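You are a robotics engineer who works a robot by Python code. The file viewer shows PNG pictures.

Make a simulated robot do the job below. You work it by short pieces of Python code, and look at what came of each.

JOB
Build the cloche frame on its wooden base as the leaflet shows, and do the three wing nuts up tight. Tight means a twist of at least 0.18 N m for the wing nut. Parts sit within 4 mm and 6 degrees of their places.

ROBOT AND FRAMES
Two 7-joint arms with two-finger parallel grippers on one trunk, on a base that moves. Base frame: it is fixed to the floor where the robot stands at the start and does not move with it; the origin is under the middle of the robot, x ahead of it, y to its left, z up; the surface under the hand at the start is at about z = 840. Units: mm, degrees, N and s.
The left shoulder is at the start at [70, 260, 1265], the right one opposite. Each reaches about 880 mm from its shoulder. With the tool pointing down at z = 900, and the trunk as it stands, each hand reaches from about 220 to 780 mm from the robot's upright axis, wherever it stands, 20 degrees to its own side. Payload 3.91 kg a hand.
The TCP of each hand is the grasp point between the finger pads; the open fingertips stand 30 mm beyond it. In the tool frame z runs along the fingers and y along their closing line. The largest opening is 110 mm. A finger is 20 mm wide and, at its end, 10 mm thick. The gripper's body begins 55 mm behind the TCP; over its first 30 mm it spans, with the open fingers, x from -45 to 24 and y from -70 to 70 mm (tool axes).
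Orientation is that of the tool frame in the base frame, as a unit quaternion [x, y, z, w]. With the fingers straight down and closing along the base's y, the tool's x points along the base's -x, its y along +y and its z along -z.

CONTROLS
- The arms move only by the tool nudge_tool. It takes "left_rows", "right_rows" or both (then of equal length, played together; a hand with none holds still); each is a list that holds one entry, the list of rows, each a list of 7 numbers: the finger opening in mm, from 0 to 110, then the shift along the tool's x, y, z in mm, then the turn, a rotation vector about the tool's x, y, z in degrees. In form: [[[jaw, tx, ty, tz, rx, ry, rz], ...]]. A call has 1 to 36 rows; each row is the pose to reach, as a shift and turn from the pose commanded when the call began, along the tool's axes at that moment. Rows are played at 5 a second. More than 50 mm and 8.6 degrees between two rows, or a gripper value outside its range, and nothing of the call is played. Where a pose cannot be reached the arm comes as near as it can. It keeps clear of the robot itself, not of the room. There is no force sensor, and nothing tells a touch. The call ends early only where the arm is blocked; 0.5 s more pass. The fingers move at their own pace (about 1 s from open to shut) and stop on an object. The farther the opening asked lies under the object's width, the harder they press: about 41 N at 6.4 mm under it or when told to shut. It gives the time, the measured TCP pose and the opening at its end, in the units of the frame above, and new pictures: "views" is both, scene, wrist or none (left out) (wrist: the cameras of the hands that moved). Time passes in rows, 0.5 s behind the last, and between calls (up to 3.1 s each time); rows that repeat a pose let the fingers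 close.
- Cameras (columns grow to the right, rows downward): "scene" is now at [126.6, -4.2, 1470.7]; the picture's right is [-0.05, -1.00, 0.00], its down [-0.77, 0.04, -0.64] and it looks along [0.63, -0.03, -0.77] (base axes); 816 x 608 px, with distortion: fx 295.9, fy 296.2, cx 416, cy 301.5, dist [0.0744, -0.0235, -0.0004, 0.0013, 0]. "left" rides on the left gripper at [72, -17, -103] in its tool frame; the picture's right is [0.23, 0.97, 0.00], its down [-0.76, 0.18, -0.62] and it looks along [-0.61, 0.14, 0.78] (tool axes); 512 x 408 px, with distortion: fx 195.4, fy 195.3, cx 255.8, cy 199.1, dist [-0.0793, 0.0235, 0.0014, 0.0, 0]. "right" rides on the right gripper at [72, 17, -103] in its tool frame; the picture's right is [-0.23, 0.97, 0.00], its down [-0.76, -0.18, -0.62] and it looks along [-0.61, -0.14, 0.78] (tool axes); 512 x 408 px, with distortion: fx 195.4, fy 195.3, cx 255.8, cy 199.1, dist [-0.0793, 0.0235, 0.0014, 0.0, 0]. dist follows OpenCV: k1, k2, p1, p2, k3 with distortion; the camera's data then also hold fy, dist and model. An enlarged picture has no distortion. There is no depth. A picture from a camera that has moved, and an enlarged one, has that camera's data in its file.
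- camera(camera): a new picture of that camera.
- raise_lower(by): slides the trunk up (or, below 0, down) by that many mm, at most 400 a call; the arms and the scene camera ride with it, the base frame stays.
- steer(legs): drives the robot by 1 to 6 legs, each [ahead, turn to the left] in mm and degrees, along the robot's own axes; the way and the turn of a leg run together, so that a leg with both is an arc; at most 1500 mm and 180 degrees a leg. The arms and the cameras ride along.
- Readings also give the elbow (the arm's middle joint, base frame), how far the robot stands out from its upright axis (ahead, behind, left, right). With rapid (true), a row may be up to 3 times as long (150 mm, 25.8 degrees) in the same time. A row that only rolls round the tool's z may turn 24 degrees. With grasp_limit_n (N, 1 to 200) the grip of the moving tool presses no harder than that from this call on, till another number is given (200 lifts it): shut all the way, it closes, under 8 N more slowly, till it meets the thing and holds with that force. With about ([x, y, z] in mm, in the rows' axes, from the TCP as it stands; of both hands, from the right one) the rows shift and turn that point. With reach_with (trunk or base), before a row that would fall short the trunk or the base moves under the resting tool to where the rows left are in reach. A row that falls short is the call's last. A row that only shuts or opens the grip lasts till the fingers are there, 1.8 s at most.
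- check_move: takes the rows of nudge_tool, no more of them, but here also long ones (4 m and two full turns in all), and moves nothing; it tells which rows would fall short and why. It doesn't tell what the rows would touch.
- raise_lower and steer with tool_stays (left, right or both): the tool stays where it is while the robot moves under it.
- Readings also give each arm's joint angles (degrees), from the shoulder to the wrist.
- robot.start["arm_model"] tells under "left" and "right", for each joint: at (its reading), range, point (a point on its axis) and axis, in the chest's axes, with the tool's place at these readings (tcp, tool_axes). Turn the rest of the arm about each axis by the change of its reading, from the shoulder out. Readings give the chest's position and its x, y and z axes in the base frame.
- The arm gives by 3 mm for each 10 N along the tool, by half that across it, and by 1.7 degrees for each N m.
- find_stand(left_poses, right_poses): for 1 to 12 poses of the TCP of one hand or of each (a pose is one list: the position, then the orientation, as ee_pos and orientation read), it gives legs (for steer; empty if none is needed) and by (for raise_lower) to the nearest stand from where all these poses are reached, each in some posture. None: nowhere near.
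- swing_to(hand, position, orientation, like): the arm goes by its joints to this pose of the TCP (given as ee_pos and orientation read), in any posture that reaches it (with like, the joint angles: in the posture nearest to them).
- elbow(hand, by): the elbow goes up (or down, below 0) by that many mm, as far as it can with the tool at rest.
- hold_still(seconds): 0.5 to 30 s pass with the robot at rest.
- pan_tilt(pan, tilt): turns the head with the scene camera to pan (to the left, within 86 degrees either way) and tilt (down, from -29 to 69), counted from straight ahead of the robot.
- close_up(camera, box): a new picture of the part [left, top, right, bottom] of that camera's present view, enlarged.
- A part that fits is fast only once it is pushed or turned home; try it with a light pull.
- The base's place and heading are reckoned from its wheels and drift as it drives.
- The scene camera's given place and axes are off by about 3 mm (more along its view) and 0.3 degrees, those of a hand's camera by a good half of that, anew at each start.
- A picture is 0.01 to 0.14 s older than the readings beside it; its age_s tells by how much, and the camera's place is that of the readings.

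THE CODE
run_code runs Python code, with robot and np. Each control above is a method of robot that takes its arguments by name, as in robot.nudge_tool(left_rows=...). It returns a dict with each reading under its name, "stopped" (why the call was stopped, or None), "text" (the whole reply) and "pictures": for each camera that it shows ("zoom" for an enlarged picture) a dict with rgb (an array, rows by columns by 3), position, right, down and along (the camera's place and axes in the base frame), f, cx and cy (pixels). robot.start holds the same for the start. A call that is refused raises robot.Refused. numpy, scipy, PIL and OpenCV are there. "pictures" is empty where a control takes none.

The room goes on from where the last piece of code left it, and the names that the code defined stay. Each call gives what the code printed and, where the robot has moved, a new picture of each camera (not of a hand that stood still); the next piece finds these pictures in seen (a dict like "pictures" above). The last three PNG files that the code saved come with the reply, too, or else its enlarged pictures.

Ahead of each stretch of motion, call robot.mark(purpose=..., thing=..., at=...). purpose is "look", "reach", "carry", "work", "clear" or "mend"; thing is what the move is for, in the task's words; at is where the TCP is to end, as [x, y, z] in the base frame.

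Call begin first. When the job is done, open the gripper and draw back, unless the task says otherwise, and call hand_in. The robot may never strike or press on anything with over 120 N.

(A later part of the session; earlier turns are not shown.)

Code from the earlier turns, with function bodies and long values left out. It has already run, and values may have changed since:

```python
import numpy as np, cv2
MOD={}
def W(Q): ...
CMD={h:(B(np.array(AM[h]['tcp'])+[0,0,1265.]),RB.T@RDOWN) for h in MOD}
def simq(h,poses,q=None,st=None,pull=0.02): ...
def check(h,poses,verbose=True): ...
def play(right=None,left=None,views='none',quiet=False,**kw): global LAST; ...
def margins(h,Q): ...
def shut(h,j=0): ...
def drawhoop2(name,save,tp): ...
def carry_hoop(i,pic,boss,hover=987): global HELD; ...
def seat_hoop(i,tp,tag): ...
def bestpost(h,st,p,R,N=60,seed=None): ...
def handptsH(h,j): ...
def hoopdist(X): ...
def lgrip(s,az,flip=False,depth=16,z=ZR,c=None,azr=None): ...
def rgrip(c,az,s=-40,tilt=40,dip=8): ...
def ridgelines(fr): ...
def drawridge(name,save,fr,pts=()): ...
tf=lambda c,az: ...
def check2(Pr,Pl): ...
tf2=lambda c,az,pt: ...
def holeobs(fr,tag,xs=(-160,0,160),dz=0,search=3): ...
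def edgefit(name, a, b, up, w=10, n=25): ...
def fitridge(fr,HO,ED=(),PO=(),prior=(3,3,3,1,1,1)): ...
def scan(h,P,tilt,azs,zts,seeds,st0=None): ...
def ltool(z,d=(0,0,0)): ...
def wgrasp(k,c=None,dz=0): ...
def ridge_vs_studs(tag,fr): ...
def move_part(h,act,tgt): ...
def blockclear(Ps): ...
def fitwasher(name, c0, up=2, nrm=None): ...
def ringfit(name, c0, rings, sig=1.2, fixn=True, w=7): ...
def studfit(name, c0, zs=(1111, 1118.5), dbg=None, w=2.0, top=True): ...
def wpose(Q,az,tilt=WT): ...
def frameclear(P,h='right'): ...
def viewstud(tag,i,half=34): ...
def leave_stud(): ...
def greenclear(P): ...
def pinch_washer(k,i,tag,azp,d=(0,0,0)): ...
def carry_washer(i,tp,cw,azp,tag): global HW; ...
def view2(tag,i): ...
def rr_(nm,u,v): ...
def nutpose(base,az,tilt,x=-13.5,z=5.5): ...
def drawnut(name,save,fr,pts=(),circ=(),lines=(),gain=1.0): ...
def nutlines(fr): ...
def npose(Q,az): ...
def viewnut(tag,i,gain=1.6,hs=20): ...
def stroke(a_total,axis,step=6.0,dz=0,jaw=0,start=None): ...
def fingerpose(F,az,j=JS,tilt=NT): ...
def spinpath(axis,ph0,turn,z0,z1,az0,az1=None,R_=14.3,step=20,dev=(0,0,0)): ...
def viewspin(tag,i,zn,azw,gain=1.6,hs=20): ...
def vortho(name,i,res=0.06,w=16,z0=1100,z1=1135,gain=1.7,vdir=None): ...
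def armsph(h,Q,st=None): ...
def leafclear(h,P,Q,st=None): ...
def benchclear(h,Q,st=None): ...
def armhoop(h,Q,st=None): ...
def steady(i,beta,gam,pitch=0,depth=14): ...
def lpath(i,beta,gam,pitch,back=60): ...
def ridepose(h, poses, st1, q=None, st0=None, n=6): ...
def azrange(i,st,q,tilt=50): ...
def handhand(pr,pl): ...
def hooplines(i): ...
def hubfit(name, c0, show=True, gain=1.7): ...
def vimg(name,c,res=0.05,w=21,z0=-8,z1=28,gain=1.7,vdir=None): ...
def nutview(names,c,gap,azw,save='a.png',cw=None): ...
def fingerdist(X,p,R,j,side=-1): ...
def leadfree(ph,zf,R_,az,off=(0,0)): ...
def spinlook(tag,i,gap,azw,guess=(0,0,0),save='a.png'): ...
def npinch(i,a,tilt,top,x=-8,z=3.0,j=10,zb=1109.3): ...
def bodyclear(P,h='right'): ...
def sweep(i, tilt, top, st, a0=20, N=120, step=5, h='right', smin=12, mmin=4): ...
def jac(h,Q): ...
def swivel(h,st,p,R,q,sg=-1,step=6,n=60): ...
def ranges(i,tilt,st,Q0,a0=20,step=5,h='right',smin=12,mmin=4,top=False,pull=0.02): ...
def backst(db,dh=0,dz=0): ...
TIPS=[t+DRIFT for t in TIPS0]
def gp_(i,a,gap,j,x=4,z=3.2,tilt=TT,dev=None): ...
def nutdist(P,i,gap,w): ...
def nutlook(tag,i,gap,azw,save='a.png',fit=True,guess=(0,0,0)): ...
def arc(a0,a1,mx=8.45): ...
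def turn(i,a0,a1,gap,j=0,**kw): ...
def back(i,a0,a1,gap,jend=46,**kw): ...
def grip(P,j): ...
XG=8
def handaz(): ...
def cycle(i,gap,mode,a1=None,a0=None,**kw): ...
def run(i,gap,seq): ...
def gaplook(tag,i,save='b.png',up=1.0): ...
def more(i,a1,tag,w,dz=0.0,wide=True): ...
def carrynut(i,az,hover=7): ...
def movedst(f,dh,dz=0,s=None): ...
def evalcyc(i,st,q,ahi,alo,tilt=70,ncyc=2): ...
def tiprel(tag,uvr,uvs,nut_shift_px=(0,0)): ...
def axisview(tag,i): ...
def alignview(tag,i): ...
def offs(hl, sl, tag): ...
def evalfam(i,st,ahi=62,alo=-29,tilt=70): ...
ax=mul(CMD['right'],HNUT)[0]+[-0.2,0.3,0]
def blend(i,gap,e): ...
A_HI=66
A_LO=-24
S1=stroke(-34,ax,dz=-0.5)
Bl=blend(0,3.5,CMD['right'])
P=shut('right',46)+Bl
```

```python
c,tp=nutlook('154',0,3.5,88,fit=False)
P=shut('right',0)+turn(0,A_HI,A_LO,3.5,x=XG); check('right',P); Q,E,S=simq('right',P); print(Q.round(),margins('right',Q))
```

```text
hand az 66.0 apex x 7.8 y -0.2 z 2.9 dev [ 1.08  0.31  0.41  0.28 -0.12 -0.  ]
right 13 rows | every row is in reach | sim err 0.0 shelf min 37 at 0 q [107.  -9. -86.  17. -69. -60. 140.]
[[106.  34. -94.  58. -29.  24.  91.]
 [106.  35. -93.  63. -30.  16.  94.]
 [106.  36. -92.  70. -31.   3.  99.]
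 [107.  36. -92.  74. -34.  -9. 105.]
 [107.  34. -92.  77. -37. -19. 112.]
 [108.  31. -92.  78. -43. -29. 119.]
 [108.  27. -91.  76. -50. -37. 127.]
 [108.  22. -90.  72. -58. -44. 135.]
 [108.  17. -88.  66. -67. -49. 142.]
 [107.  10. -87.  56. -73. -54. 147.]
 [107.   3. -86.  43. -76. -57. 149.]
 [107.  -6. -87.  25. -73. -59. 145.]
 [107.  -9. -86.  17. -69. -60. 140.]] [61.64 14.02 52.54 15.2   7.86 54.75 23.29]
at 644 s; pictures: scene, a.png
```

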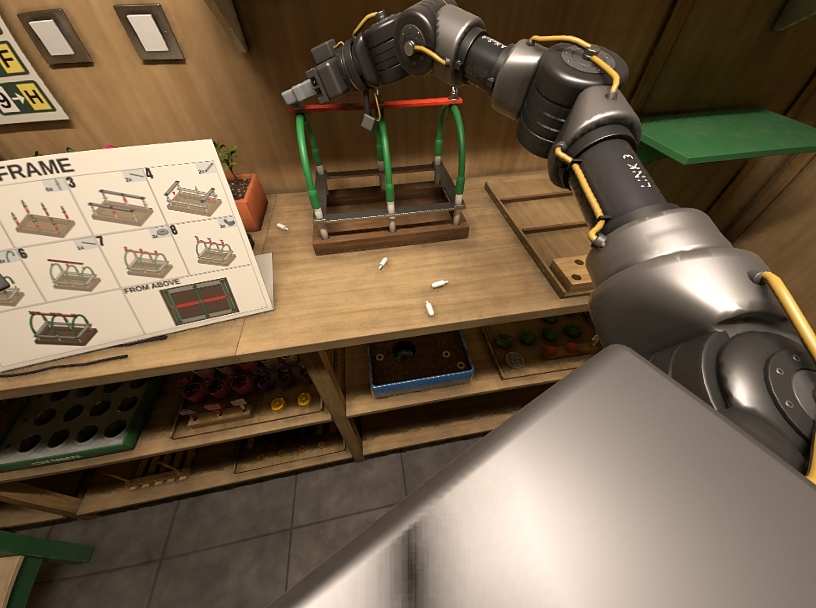

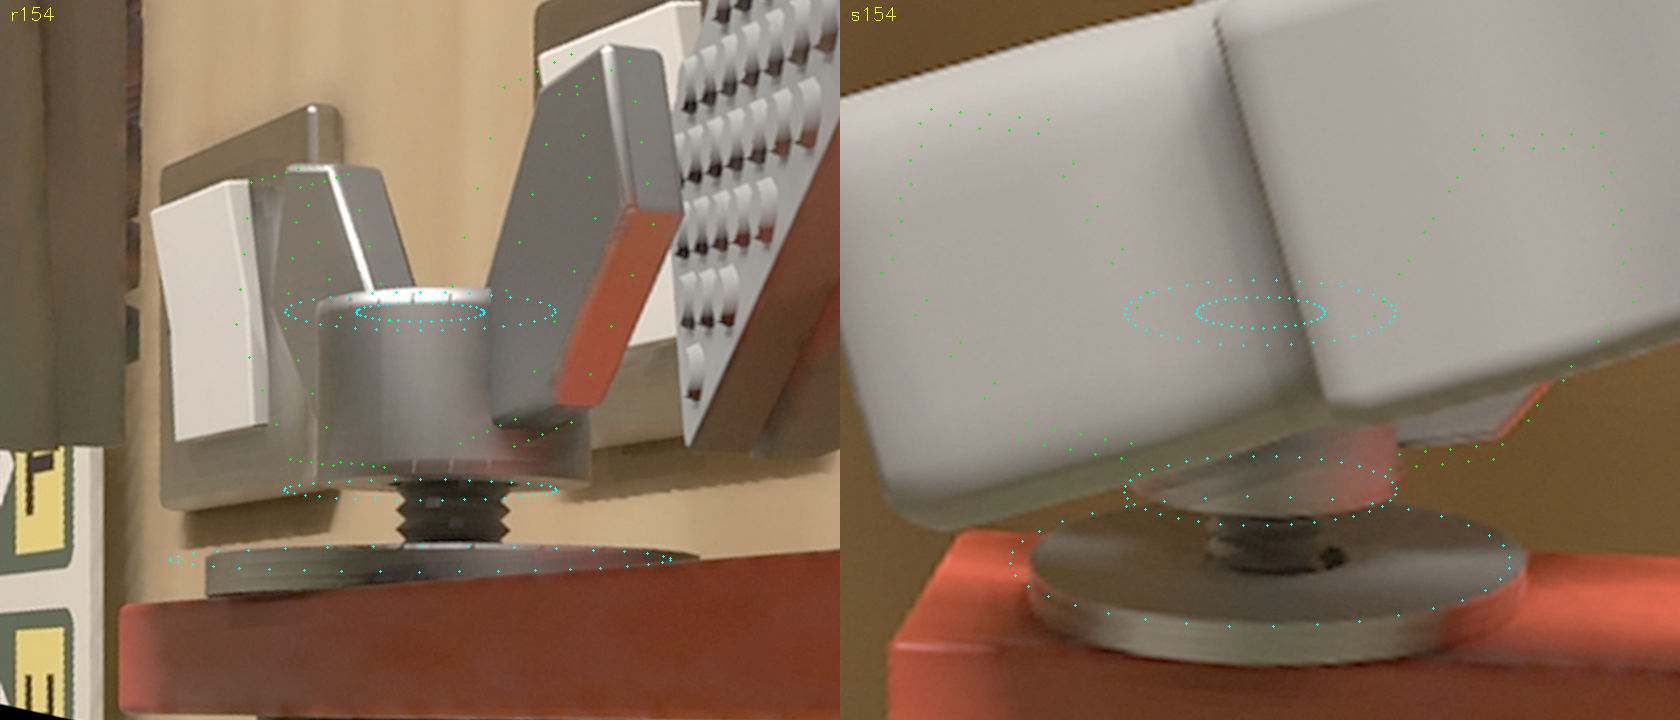

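```python
TIPS[0]=np.array([759.2,751.0,1121.])
g0=gp_(0,A_HI,3.5,0,x=XG)
P=[(g0[0],g0[1],22),(g0[0],g0[1],0),(g0[0],g0[1],0)][0:1]+[(g0[0],g0[1],0)]+turn(0,A_HI,A_LO,3.5,x=XG); check('right',P)
robot.mark(purpose='work',thing='wing nut',at=[float(x) for x in W(P[-1][0])])
play(right=P)
c,tp=nutlook('155',0,3.25,-24,fit=False)
```

```text
right 14 rows | every row is in reach | sim err 0.0 shelf min 37 at 1 q [107.  -9. -85.  17. -68. -61. 139.]
right t 647.4 at [ 743.84  757.64 1135.1 ] meas-cmd [0.96 0.52 0.49] [ 0.09 -0.03 -0.08] open 12.3 
   q [107.3 -10.9 -90.4  13.4 -68.1 -55.3 140.1] shelf 80 trunk 1086.5 stopped None
hand az -24.0 apex x 7.7 y -0.6 z 3.3 dev [ 0.49  0.2   0.87  0.14 -0.07 -0.06]
at 647 s; pictures: scene, right, a.png
```

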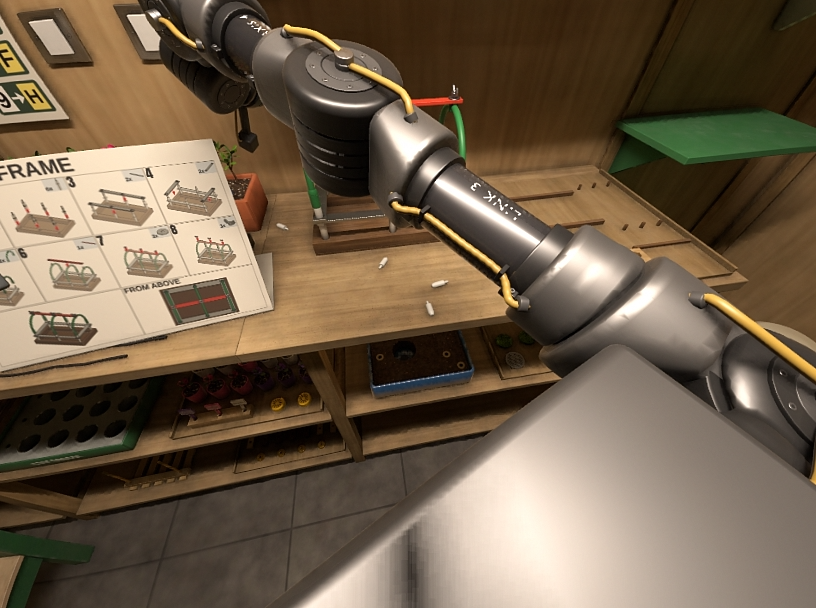

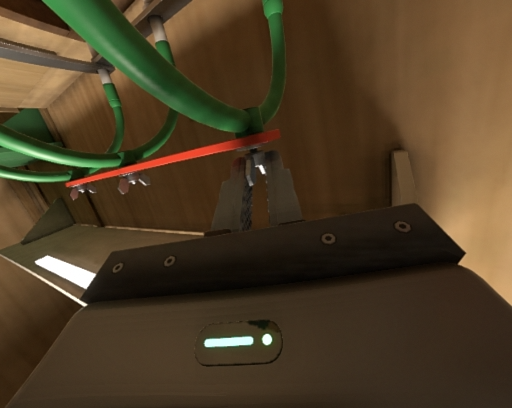

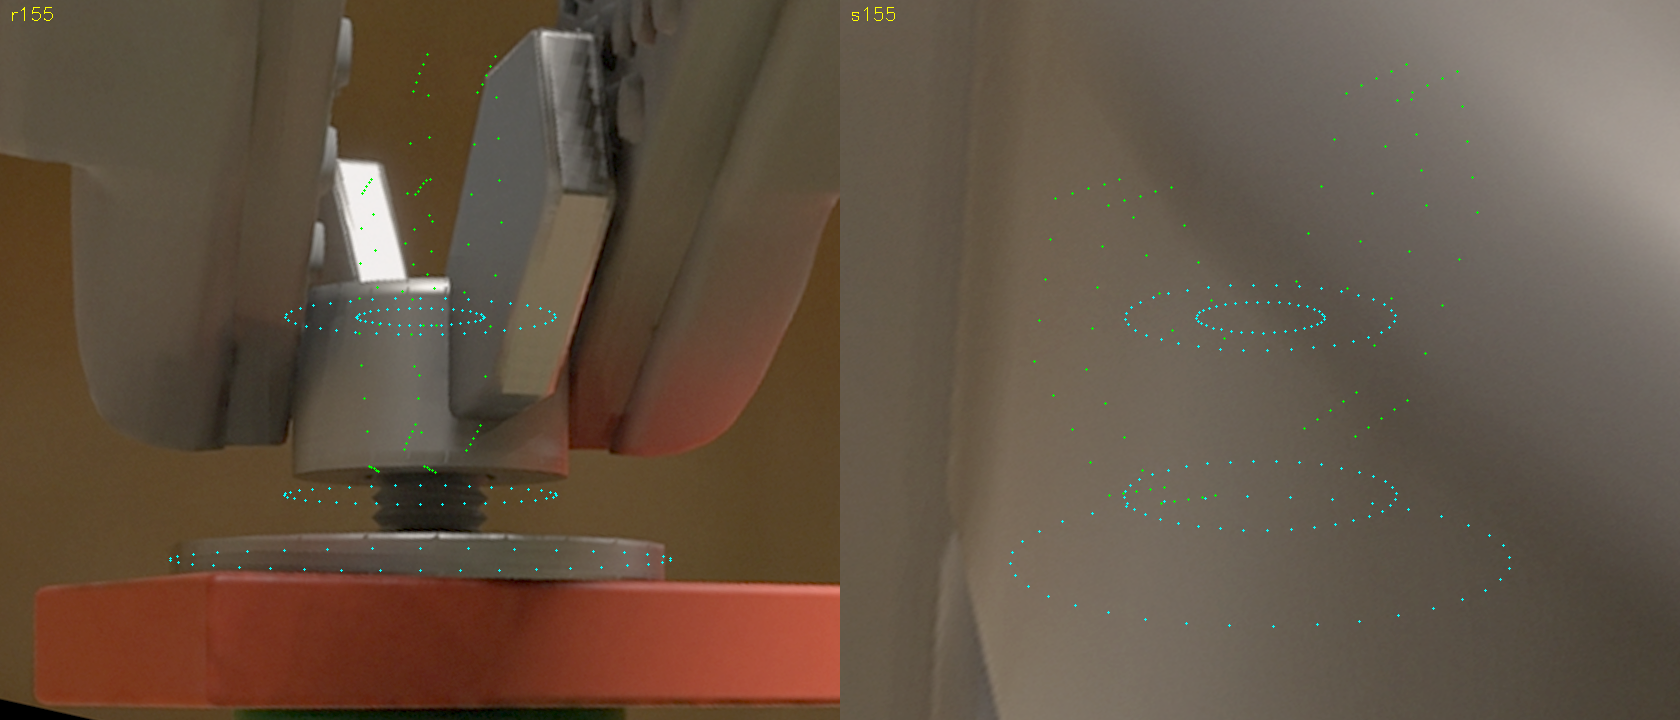

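```python
Bk=[gp_(0,a,3.25,24,x=XG) for a in arc(-24,-5)]; S1=turn(0,-5,-24,3.25,x=XG)
P=shut('right',24)+Bk+grip(Bk,0)+S1; check('right',P)
robot.mark(purpose='work',thing='wing nut',at=[float(x) for x in W(P[-1][0])])
play(right=P)
c,tp=nutlook('156',0,3.2,-26,fit=False)
```

```text
right 10 rows | every row is in reach | sim err 0.0 shelf min 82 at 0 q [107. -10. -88.  16. -69. -58. 140.]
right t 650.9 at [ 743.57  757.22 1135.1 ] meas-cmd [0.69 0.1  0.55] [ 0.19  0.28 -0.  ] open 12.9 
   q [107.2 -10.5 -88.1  13.6 -67.5 -57.1 138.5] shelf 80 trunk 1085.1 stopped None
hand az -24.0 apex x 7.6 y -1.2 z 3.0 dev [ 0.28 -0.27  0.74  0.18  0.25 -0.05]
at 651 s; pictures: scene, a.png
```

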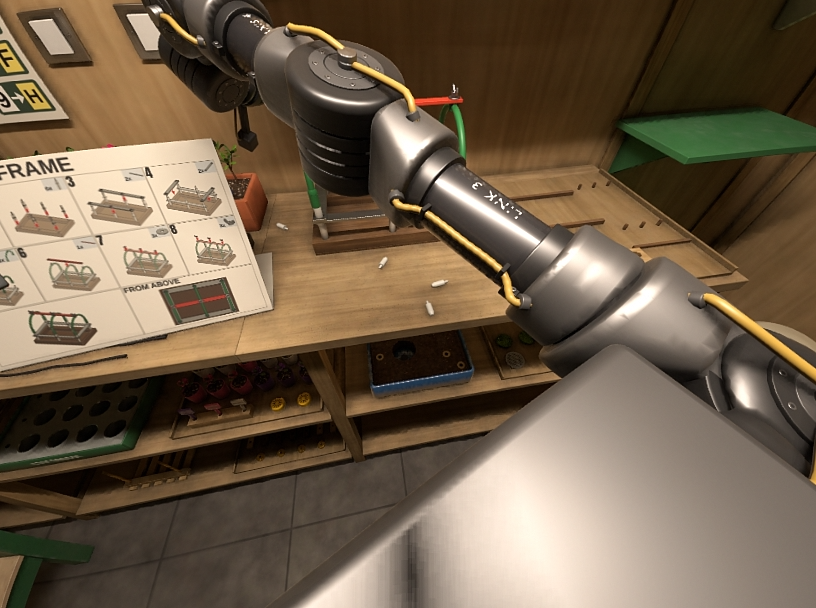

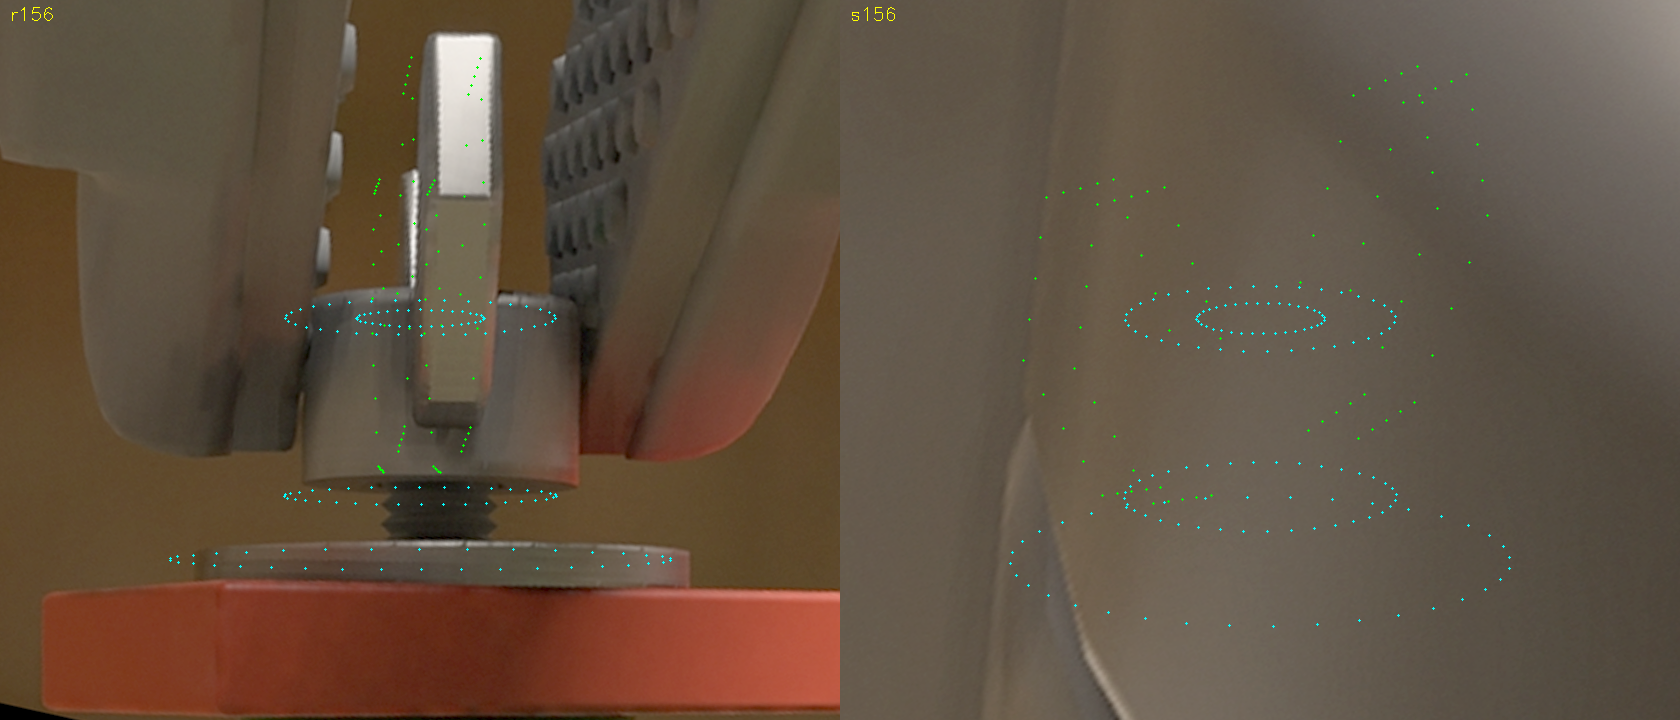

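```python
TIPS[0]=np.array([759.1,750.7,1121.])
gap=run(0,3.2,[('tips',-24),('hub',-24),('tips',-24),('hub',-24)]); print(gap)
c,tp=nutlook('157',0,gap,-26,fit=False)
```

```text
tips t 657.9 open 36.2 dev [ 1.5  0.7  1.2  0.3  0.  -0. ] q [107. -11. -89.  14. -67. -57. 139.] trunk 1086.7 shelf 37
hub t 664.4 open 12.8 dev [ 0.7  0.6  0.8  0.2 -0.1  0. ] q [107. -10. -87.  16. -68. -59. 140.] trunk 1087.0 shelf 37
tips t 671.4 open 36.3 dev [ 0.9  0.4  0.8  0.2 -0.  -0.1] q [107.  -9. -86.  16. -68. -59. 139.] trunk 1086.5 shelf 37
hub t 678.3 open 12.7 dev [ 1.   0.4  1.   0.1 -0.  -0.2] q [106.  -8. -83.  18. -67. -63. 138.] trunk 1088.8 shelf 37
2.2
hand az -24.1 apex x 7.7 y -0.3 z 3.7 dev [ 0.58  0.54  1.37  0.12 -0.01 -0.18]
at 678 s; pictures: scene, a.png
```

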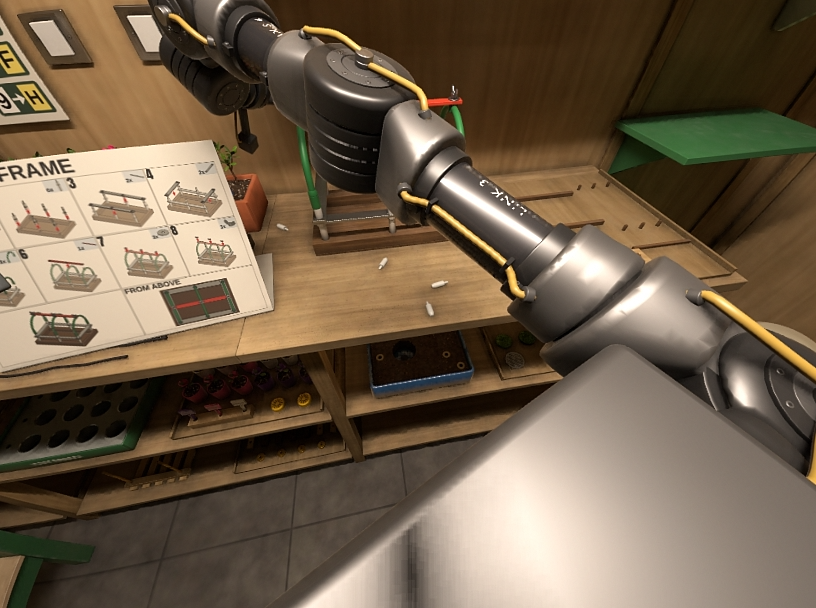

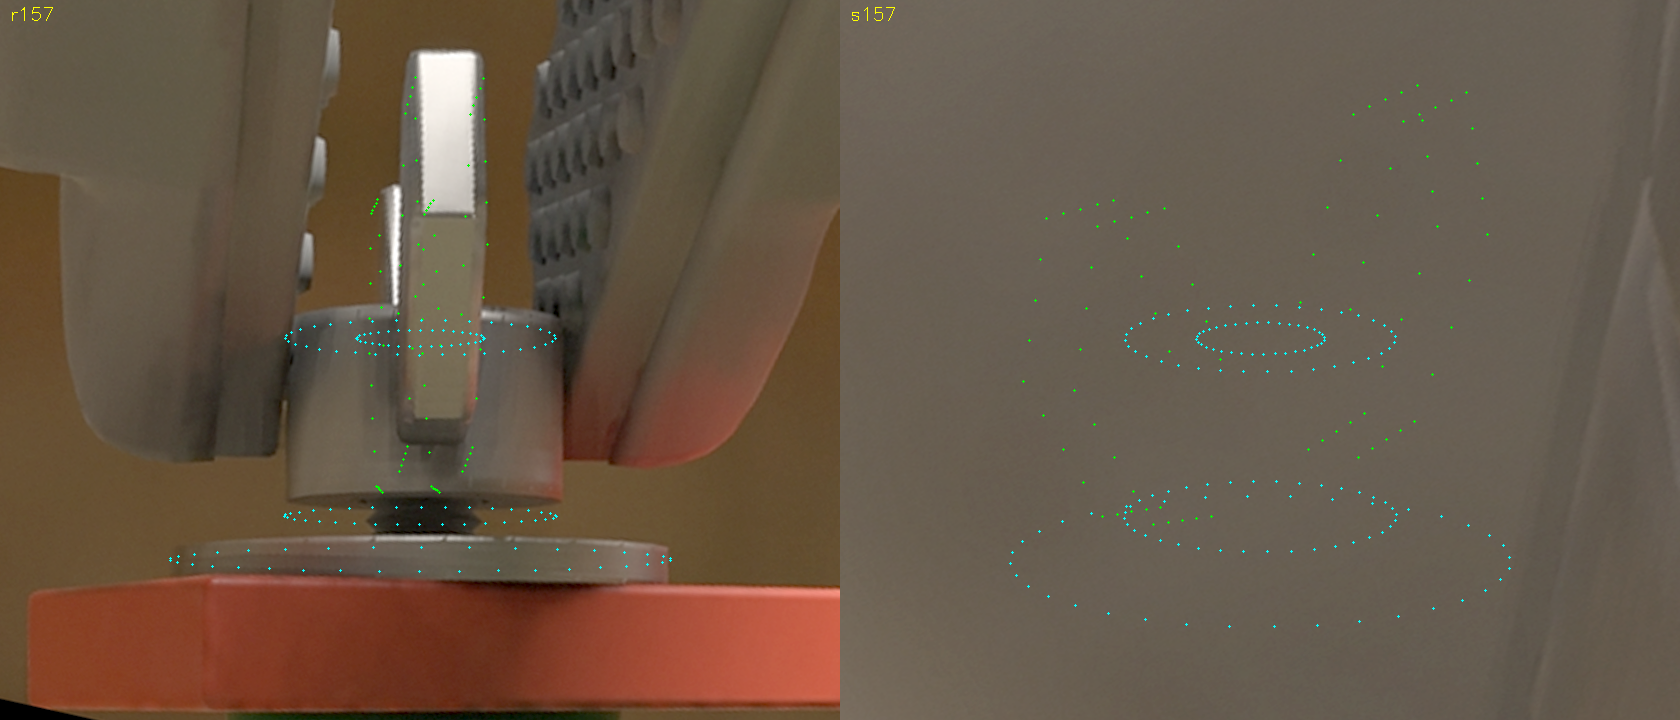

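```python
gap=run(0,gap,[('tips',-24),('hub',-24)]*3); print(gap)
c,tp=nutlook('158',0,gap,-26,fit=False)
```

```text
tips t 685.0 open 36.3 dev [ 1.5  1.1  0.3  0.3 -0.2 -0.4] q [107.  -9. -85.  16. -67. -61. 138.] trunk 1084.6 shelf 36
hub t 691.8 open 12.7 dev [ 1.2  1.5  0.4  0.1 -0.3 -0.2] q [106.  -9. -85.  17. -67. -61. 138.] trunk 1085.2 shelf 37
tips t 698.8 open 36.5 dev [ 1.5  1.1  0.5  0.2  0.1 -0.3] q [106.  -9. -85.  16. -67. -61. 138.] trunk 1085.6 shelf 37
hub t 705.6 open 12.8 dev [ 1.1  0.7  1.1 -0.1 -0.2 -0.2] q [107.  -9. -85.  16. -67. -61. 138.] trunk 1082.9 shelf 37
tips t 712.1 open 36.7 dev [ 0.8  0.7  1.4  0.  -0.   0. ] q [107.  -9. -86.  16. -68. -60. 139.] trunk 1085.6 shelf 37
hub t 718.6 open 12.7 dev [ 1.8 -0.5  1.5  0.2 -0.1  0.1] q [106.  -9. -85.  17. -68. -61. 139.] trunk 1086.5 shelf 38
0.7000000000000002
hand az -23.8 apex x 7.8 y -1.0 z 4.7 dev [ 0.37 -0.26  2.28  0.21 -0.14  0.13]
at 719 s; pictures: scene, a.png
```

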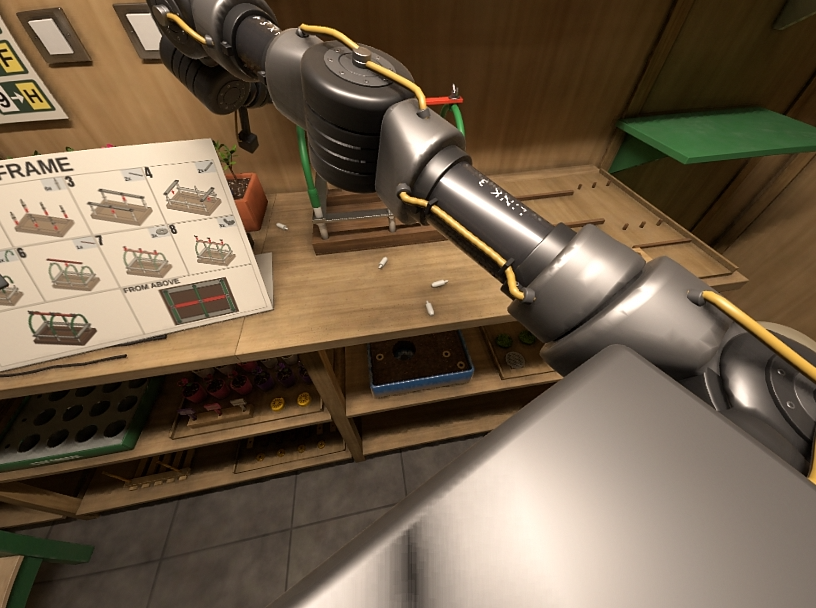

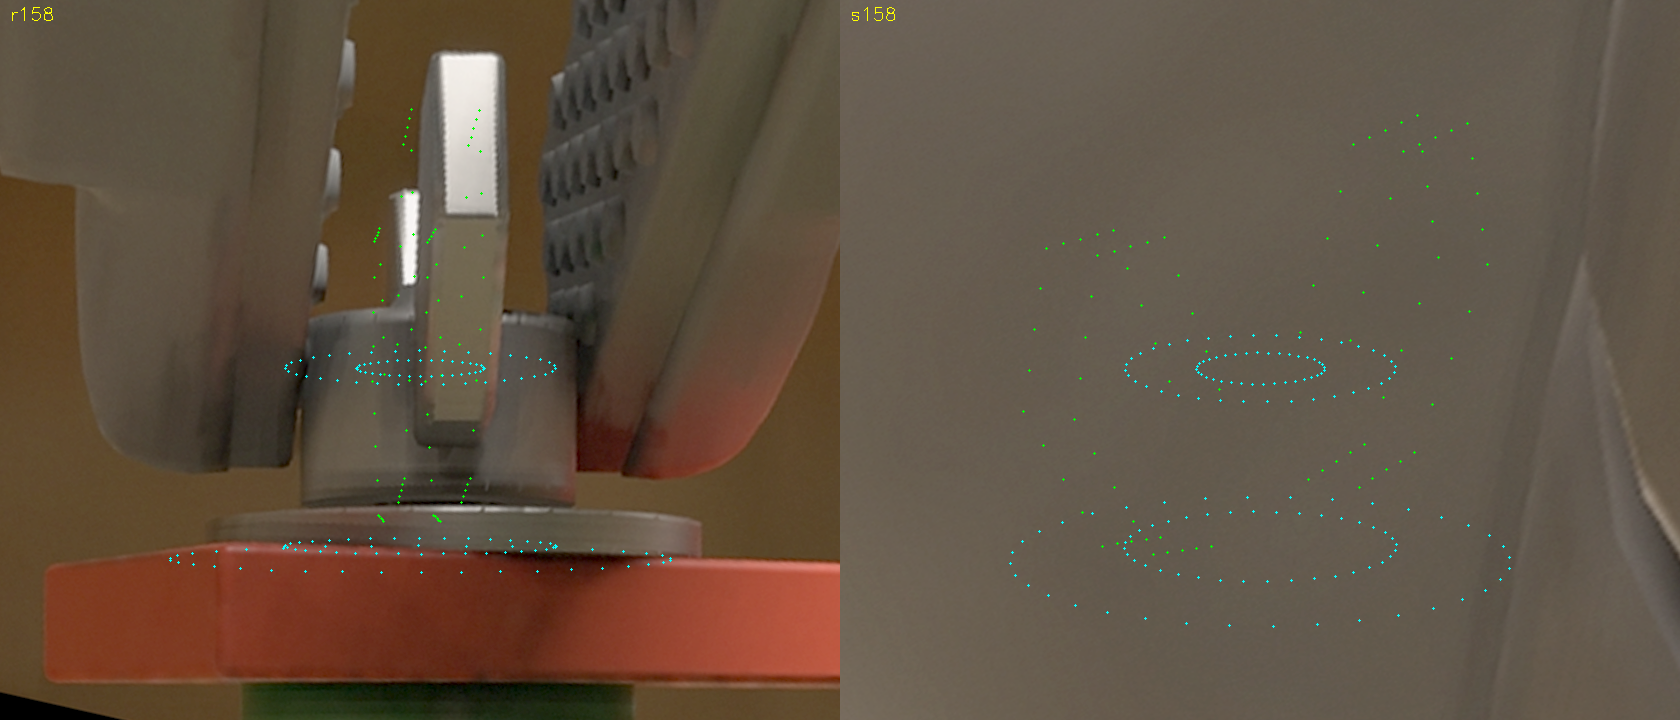

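```python
gaplook('158',0,save='c.png')
gap=run(0,gap,[('tips',-24),('hub',-24)]); print(gap)
c,tp=nutlook('159',0,gap,-26,fit=False); gaplook('159',0)
```

```text
tips t 725.5 open 36.3 dev [ 0.4  0.   2.1  0.2 -0.4  0. ] q [106.  -8. -85.  18. -69. -61. 140.] trunk 1086.2 shelf 38
hub t 732.3 open 12.7 dev [ 0.5  1.4  1.1 -0.  -0.2 -0.2] q [106.  -9. -84.  17. -68. -62. 138.] trunk 1086.7 shelf 38
0.20000000000000018
hand az -24.2 apex x 7.0 y 0.4 z 4.3 dev [ 0.22  1.6   1.62 -0.07 -0.19 -0.21]
at 732 s; pictures: scene, c.png, a.png, b.png
```

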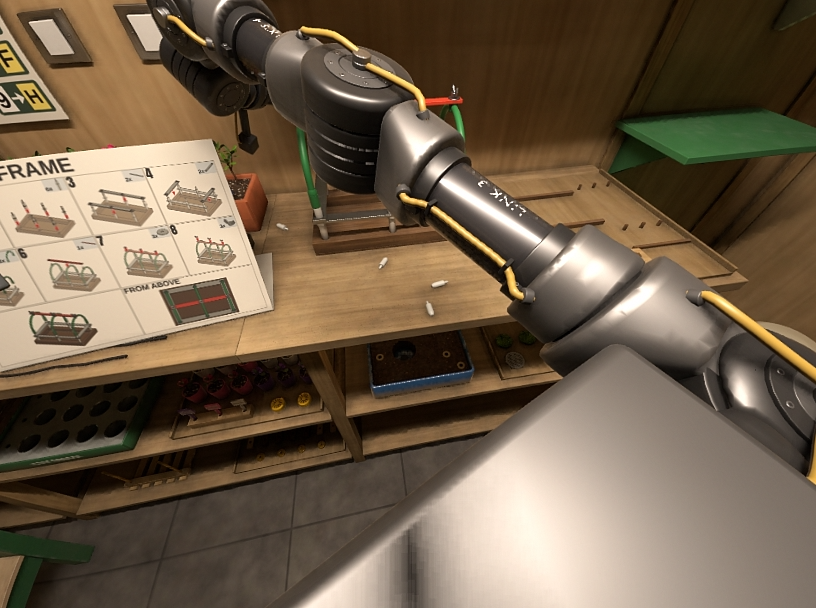

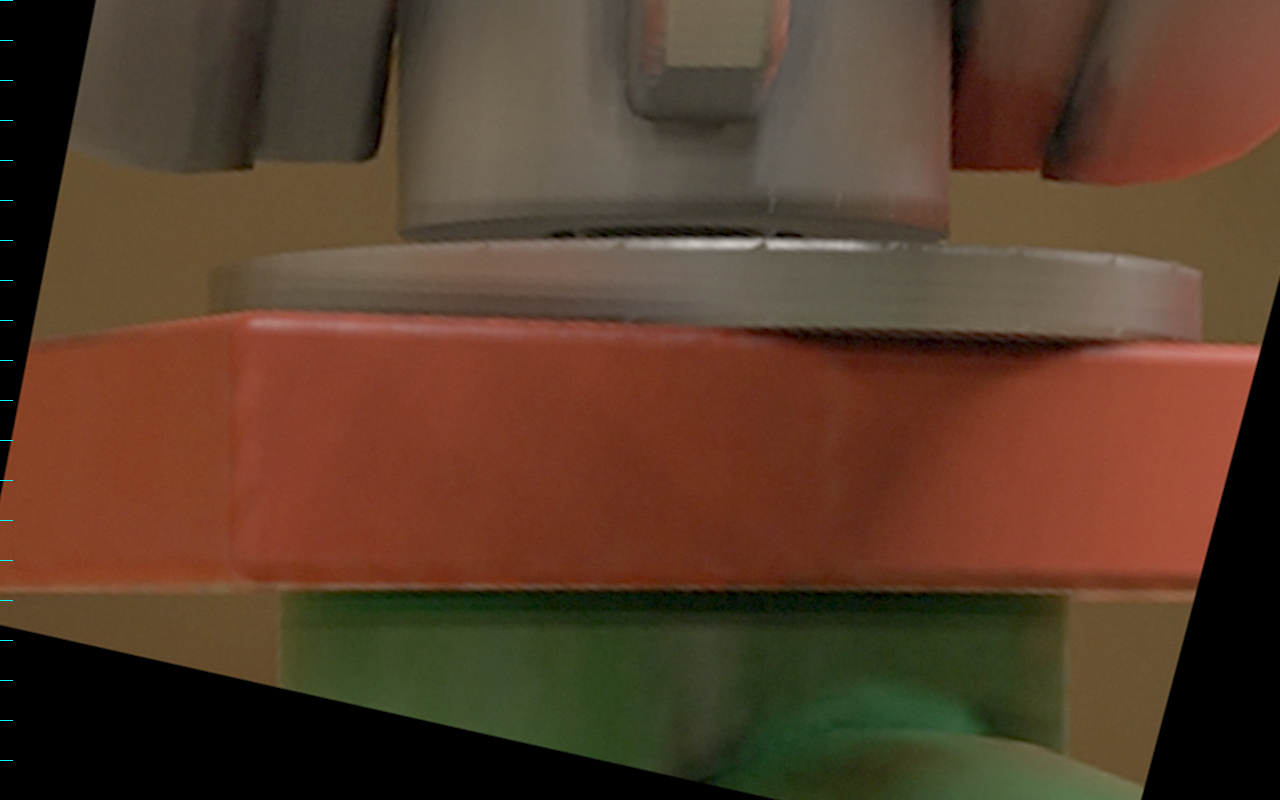

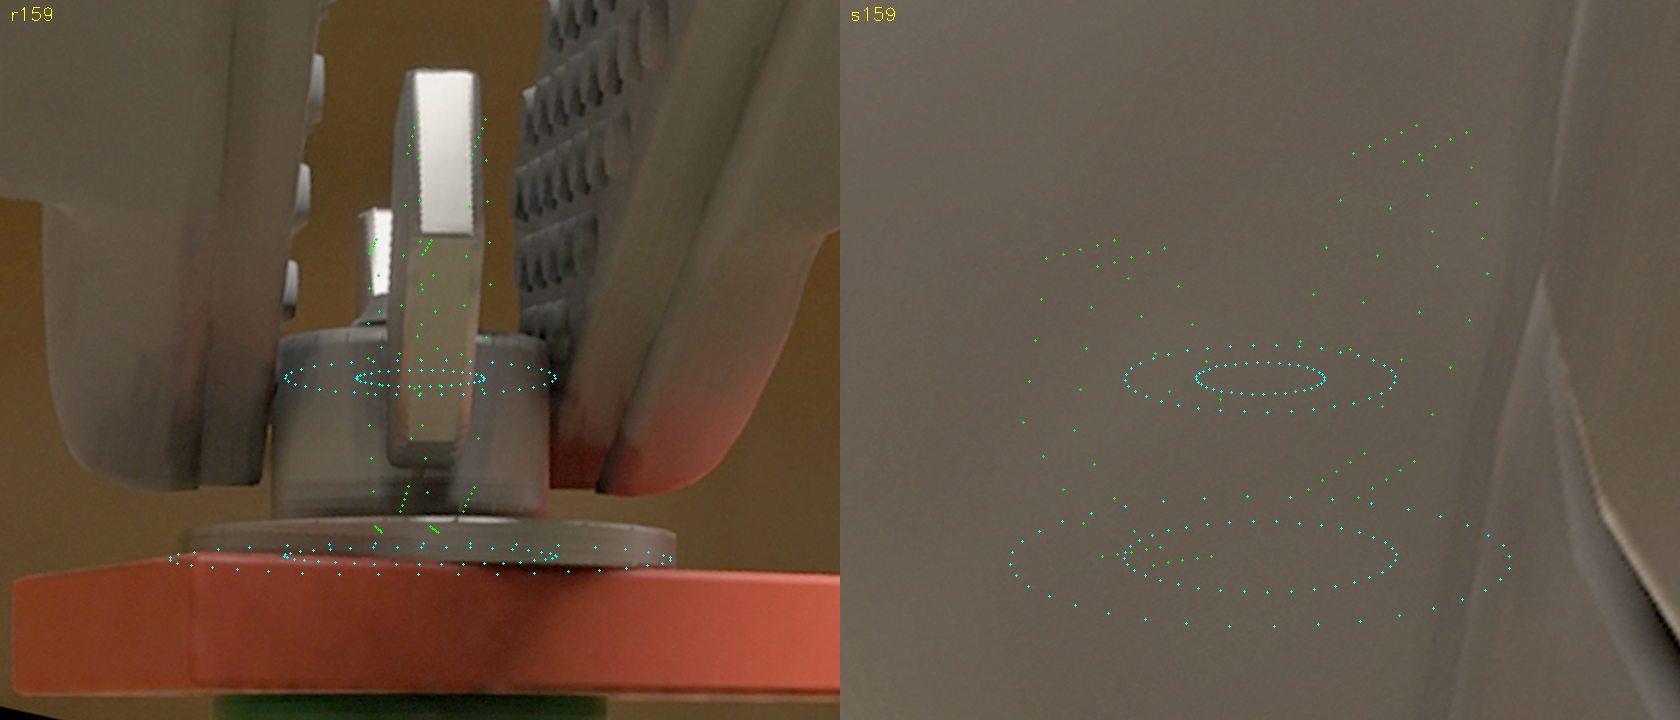

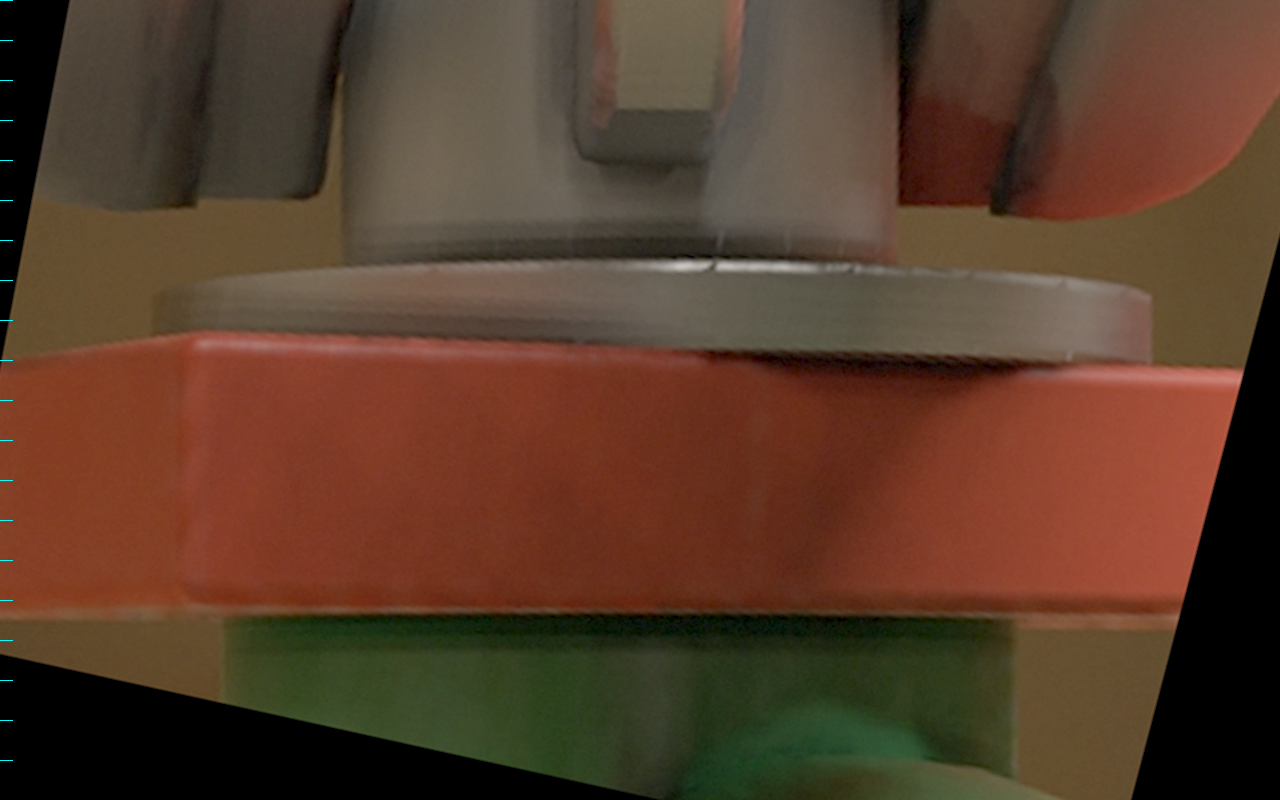

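```python
robot.mark(purpose='work',thing='wing nut',at=[float(x) for x in W(gp_(0,-24,0.6,0,x=XG)[0])])
o=cycle(0,0.4,'tips',a1=-24,grasp_limit_n=22)
c,tp=nutlook('160',0,0.1,64,fit=False); gaplook('160',0)
```

```text
tips t 739.5 open 36.4 dev [1.7 0.5 2.2 0.  0.2 0. ] q [107.  -9. -86.  16. -68. -60. 139.] trunk 1085.3 shelf 37
hand az -23.9 apex x 7.9 y -0.7 z 4.2 dev [0.67 0.03 1.61 0.03 0.13 0.08]
at 740 s; pictures: scene, right, a.png, b.png
```

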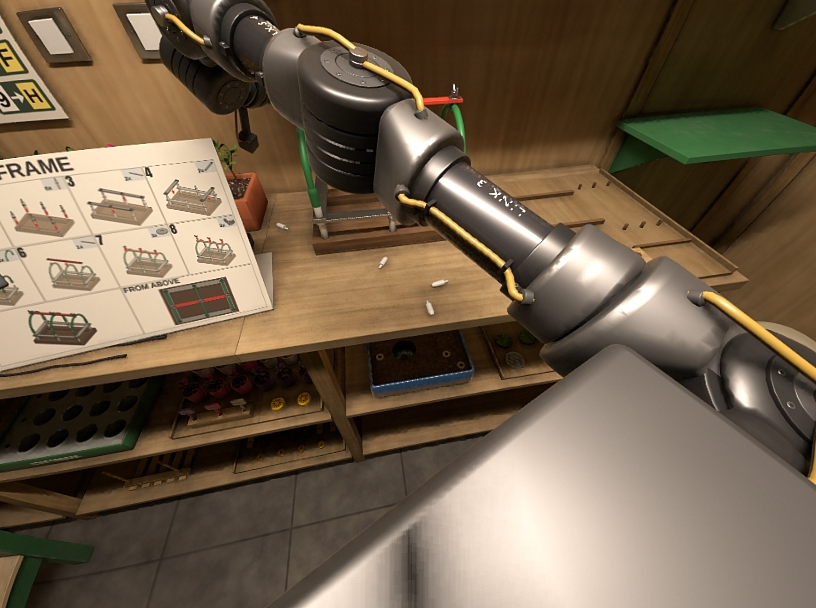

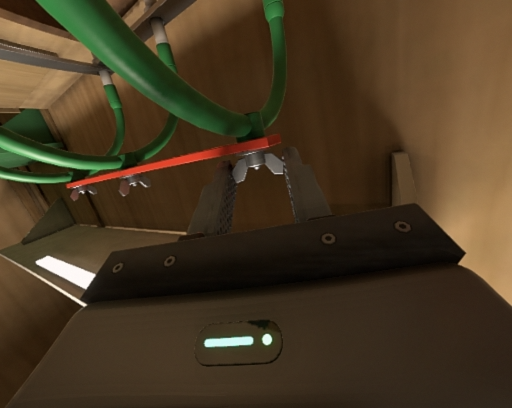

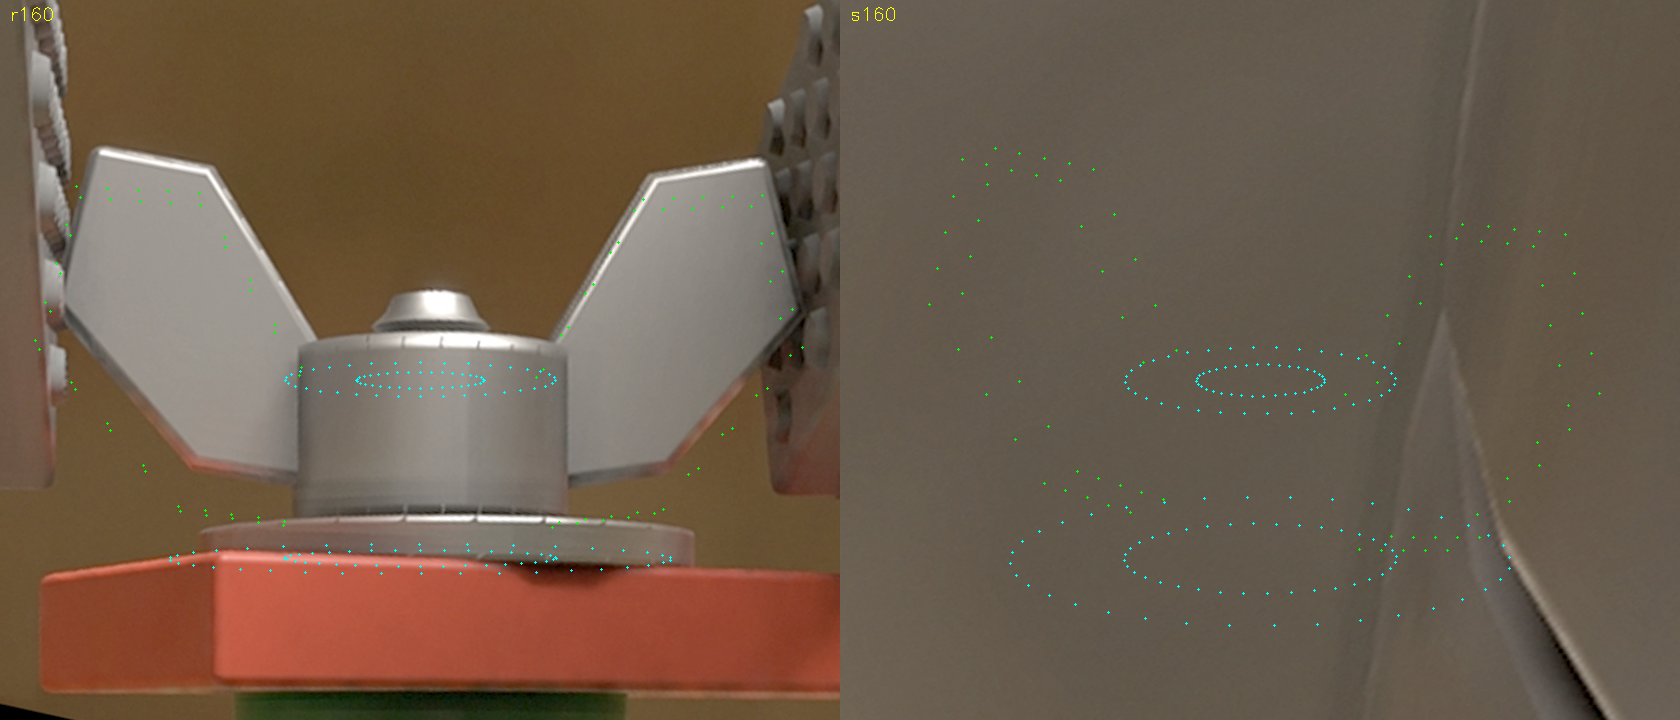

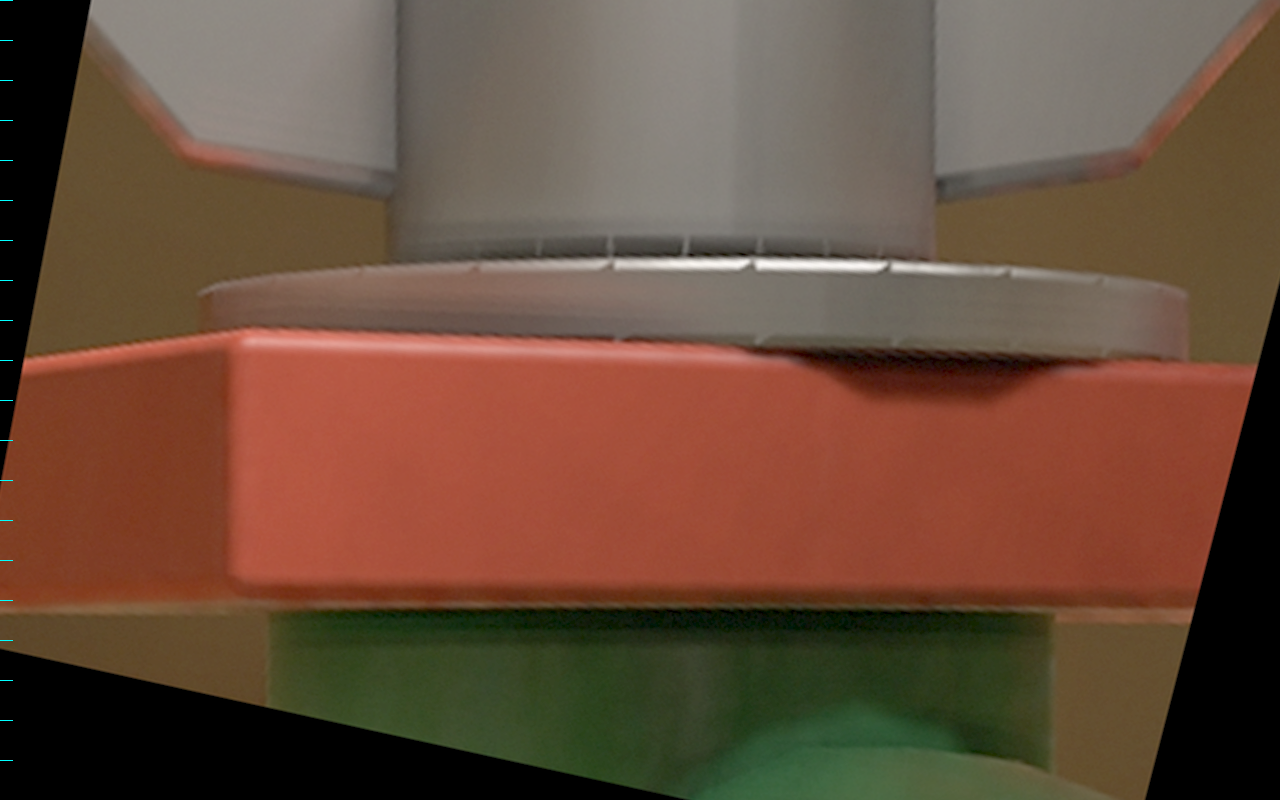

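```python
robot.mark(purpose='work',thing='wing nut',at=[float(x) for x in W(gp_(0,4,0.6,0,x=XG)[0])])
o=cycle(0,0.15,'hub',a1=4,grasp_limit_n=22)
c,tp=nutlook('161',0,0.0,4,fit=False)
```

```text
hub t 745.6 open 12.9 dev [1.6 1.7 0.6 0.1 0.  0. ] q [107.  17. -87.  66. -66. -50. 140.] trunk 1083.0 shelf 38
hand az 4.2 apex x 7.6 y 0.2 z 3.5 dev [ 0.57  0.77  0.61  0.13 -0.04  0.12]
at 746 s; pictures: scene, right, a.png
```

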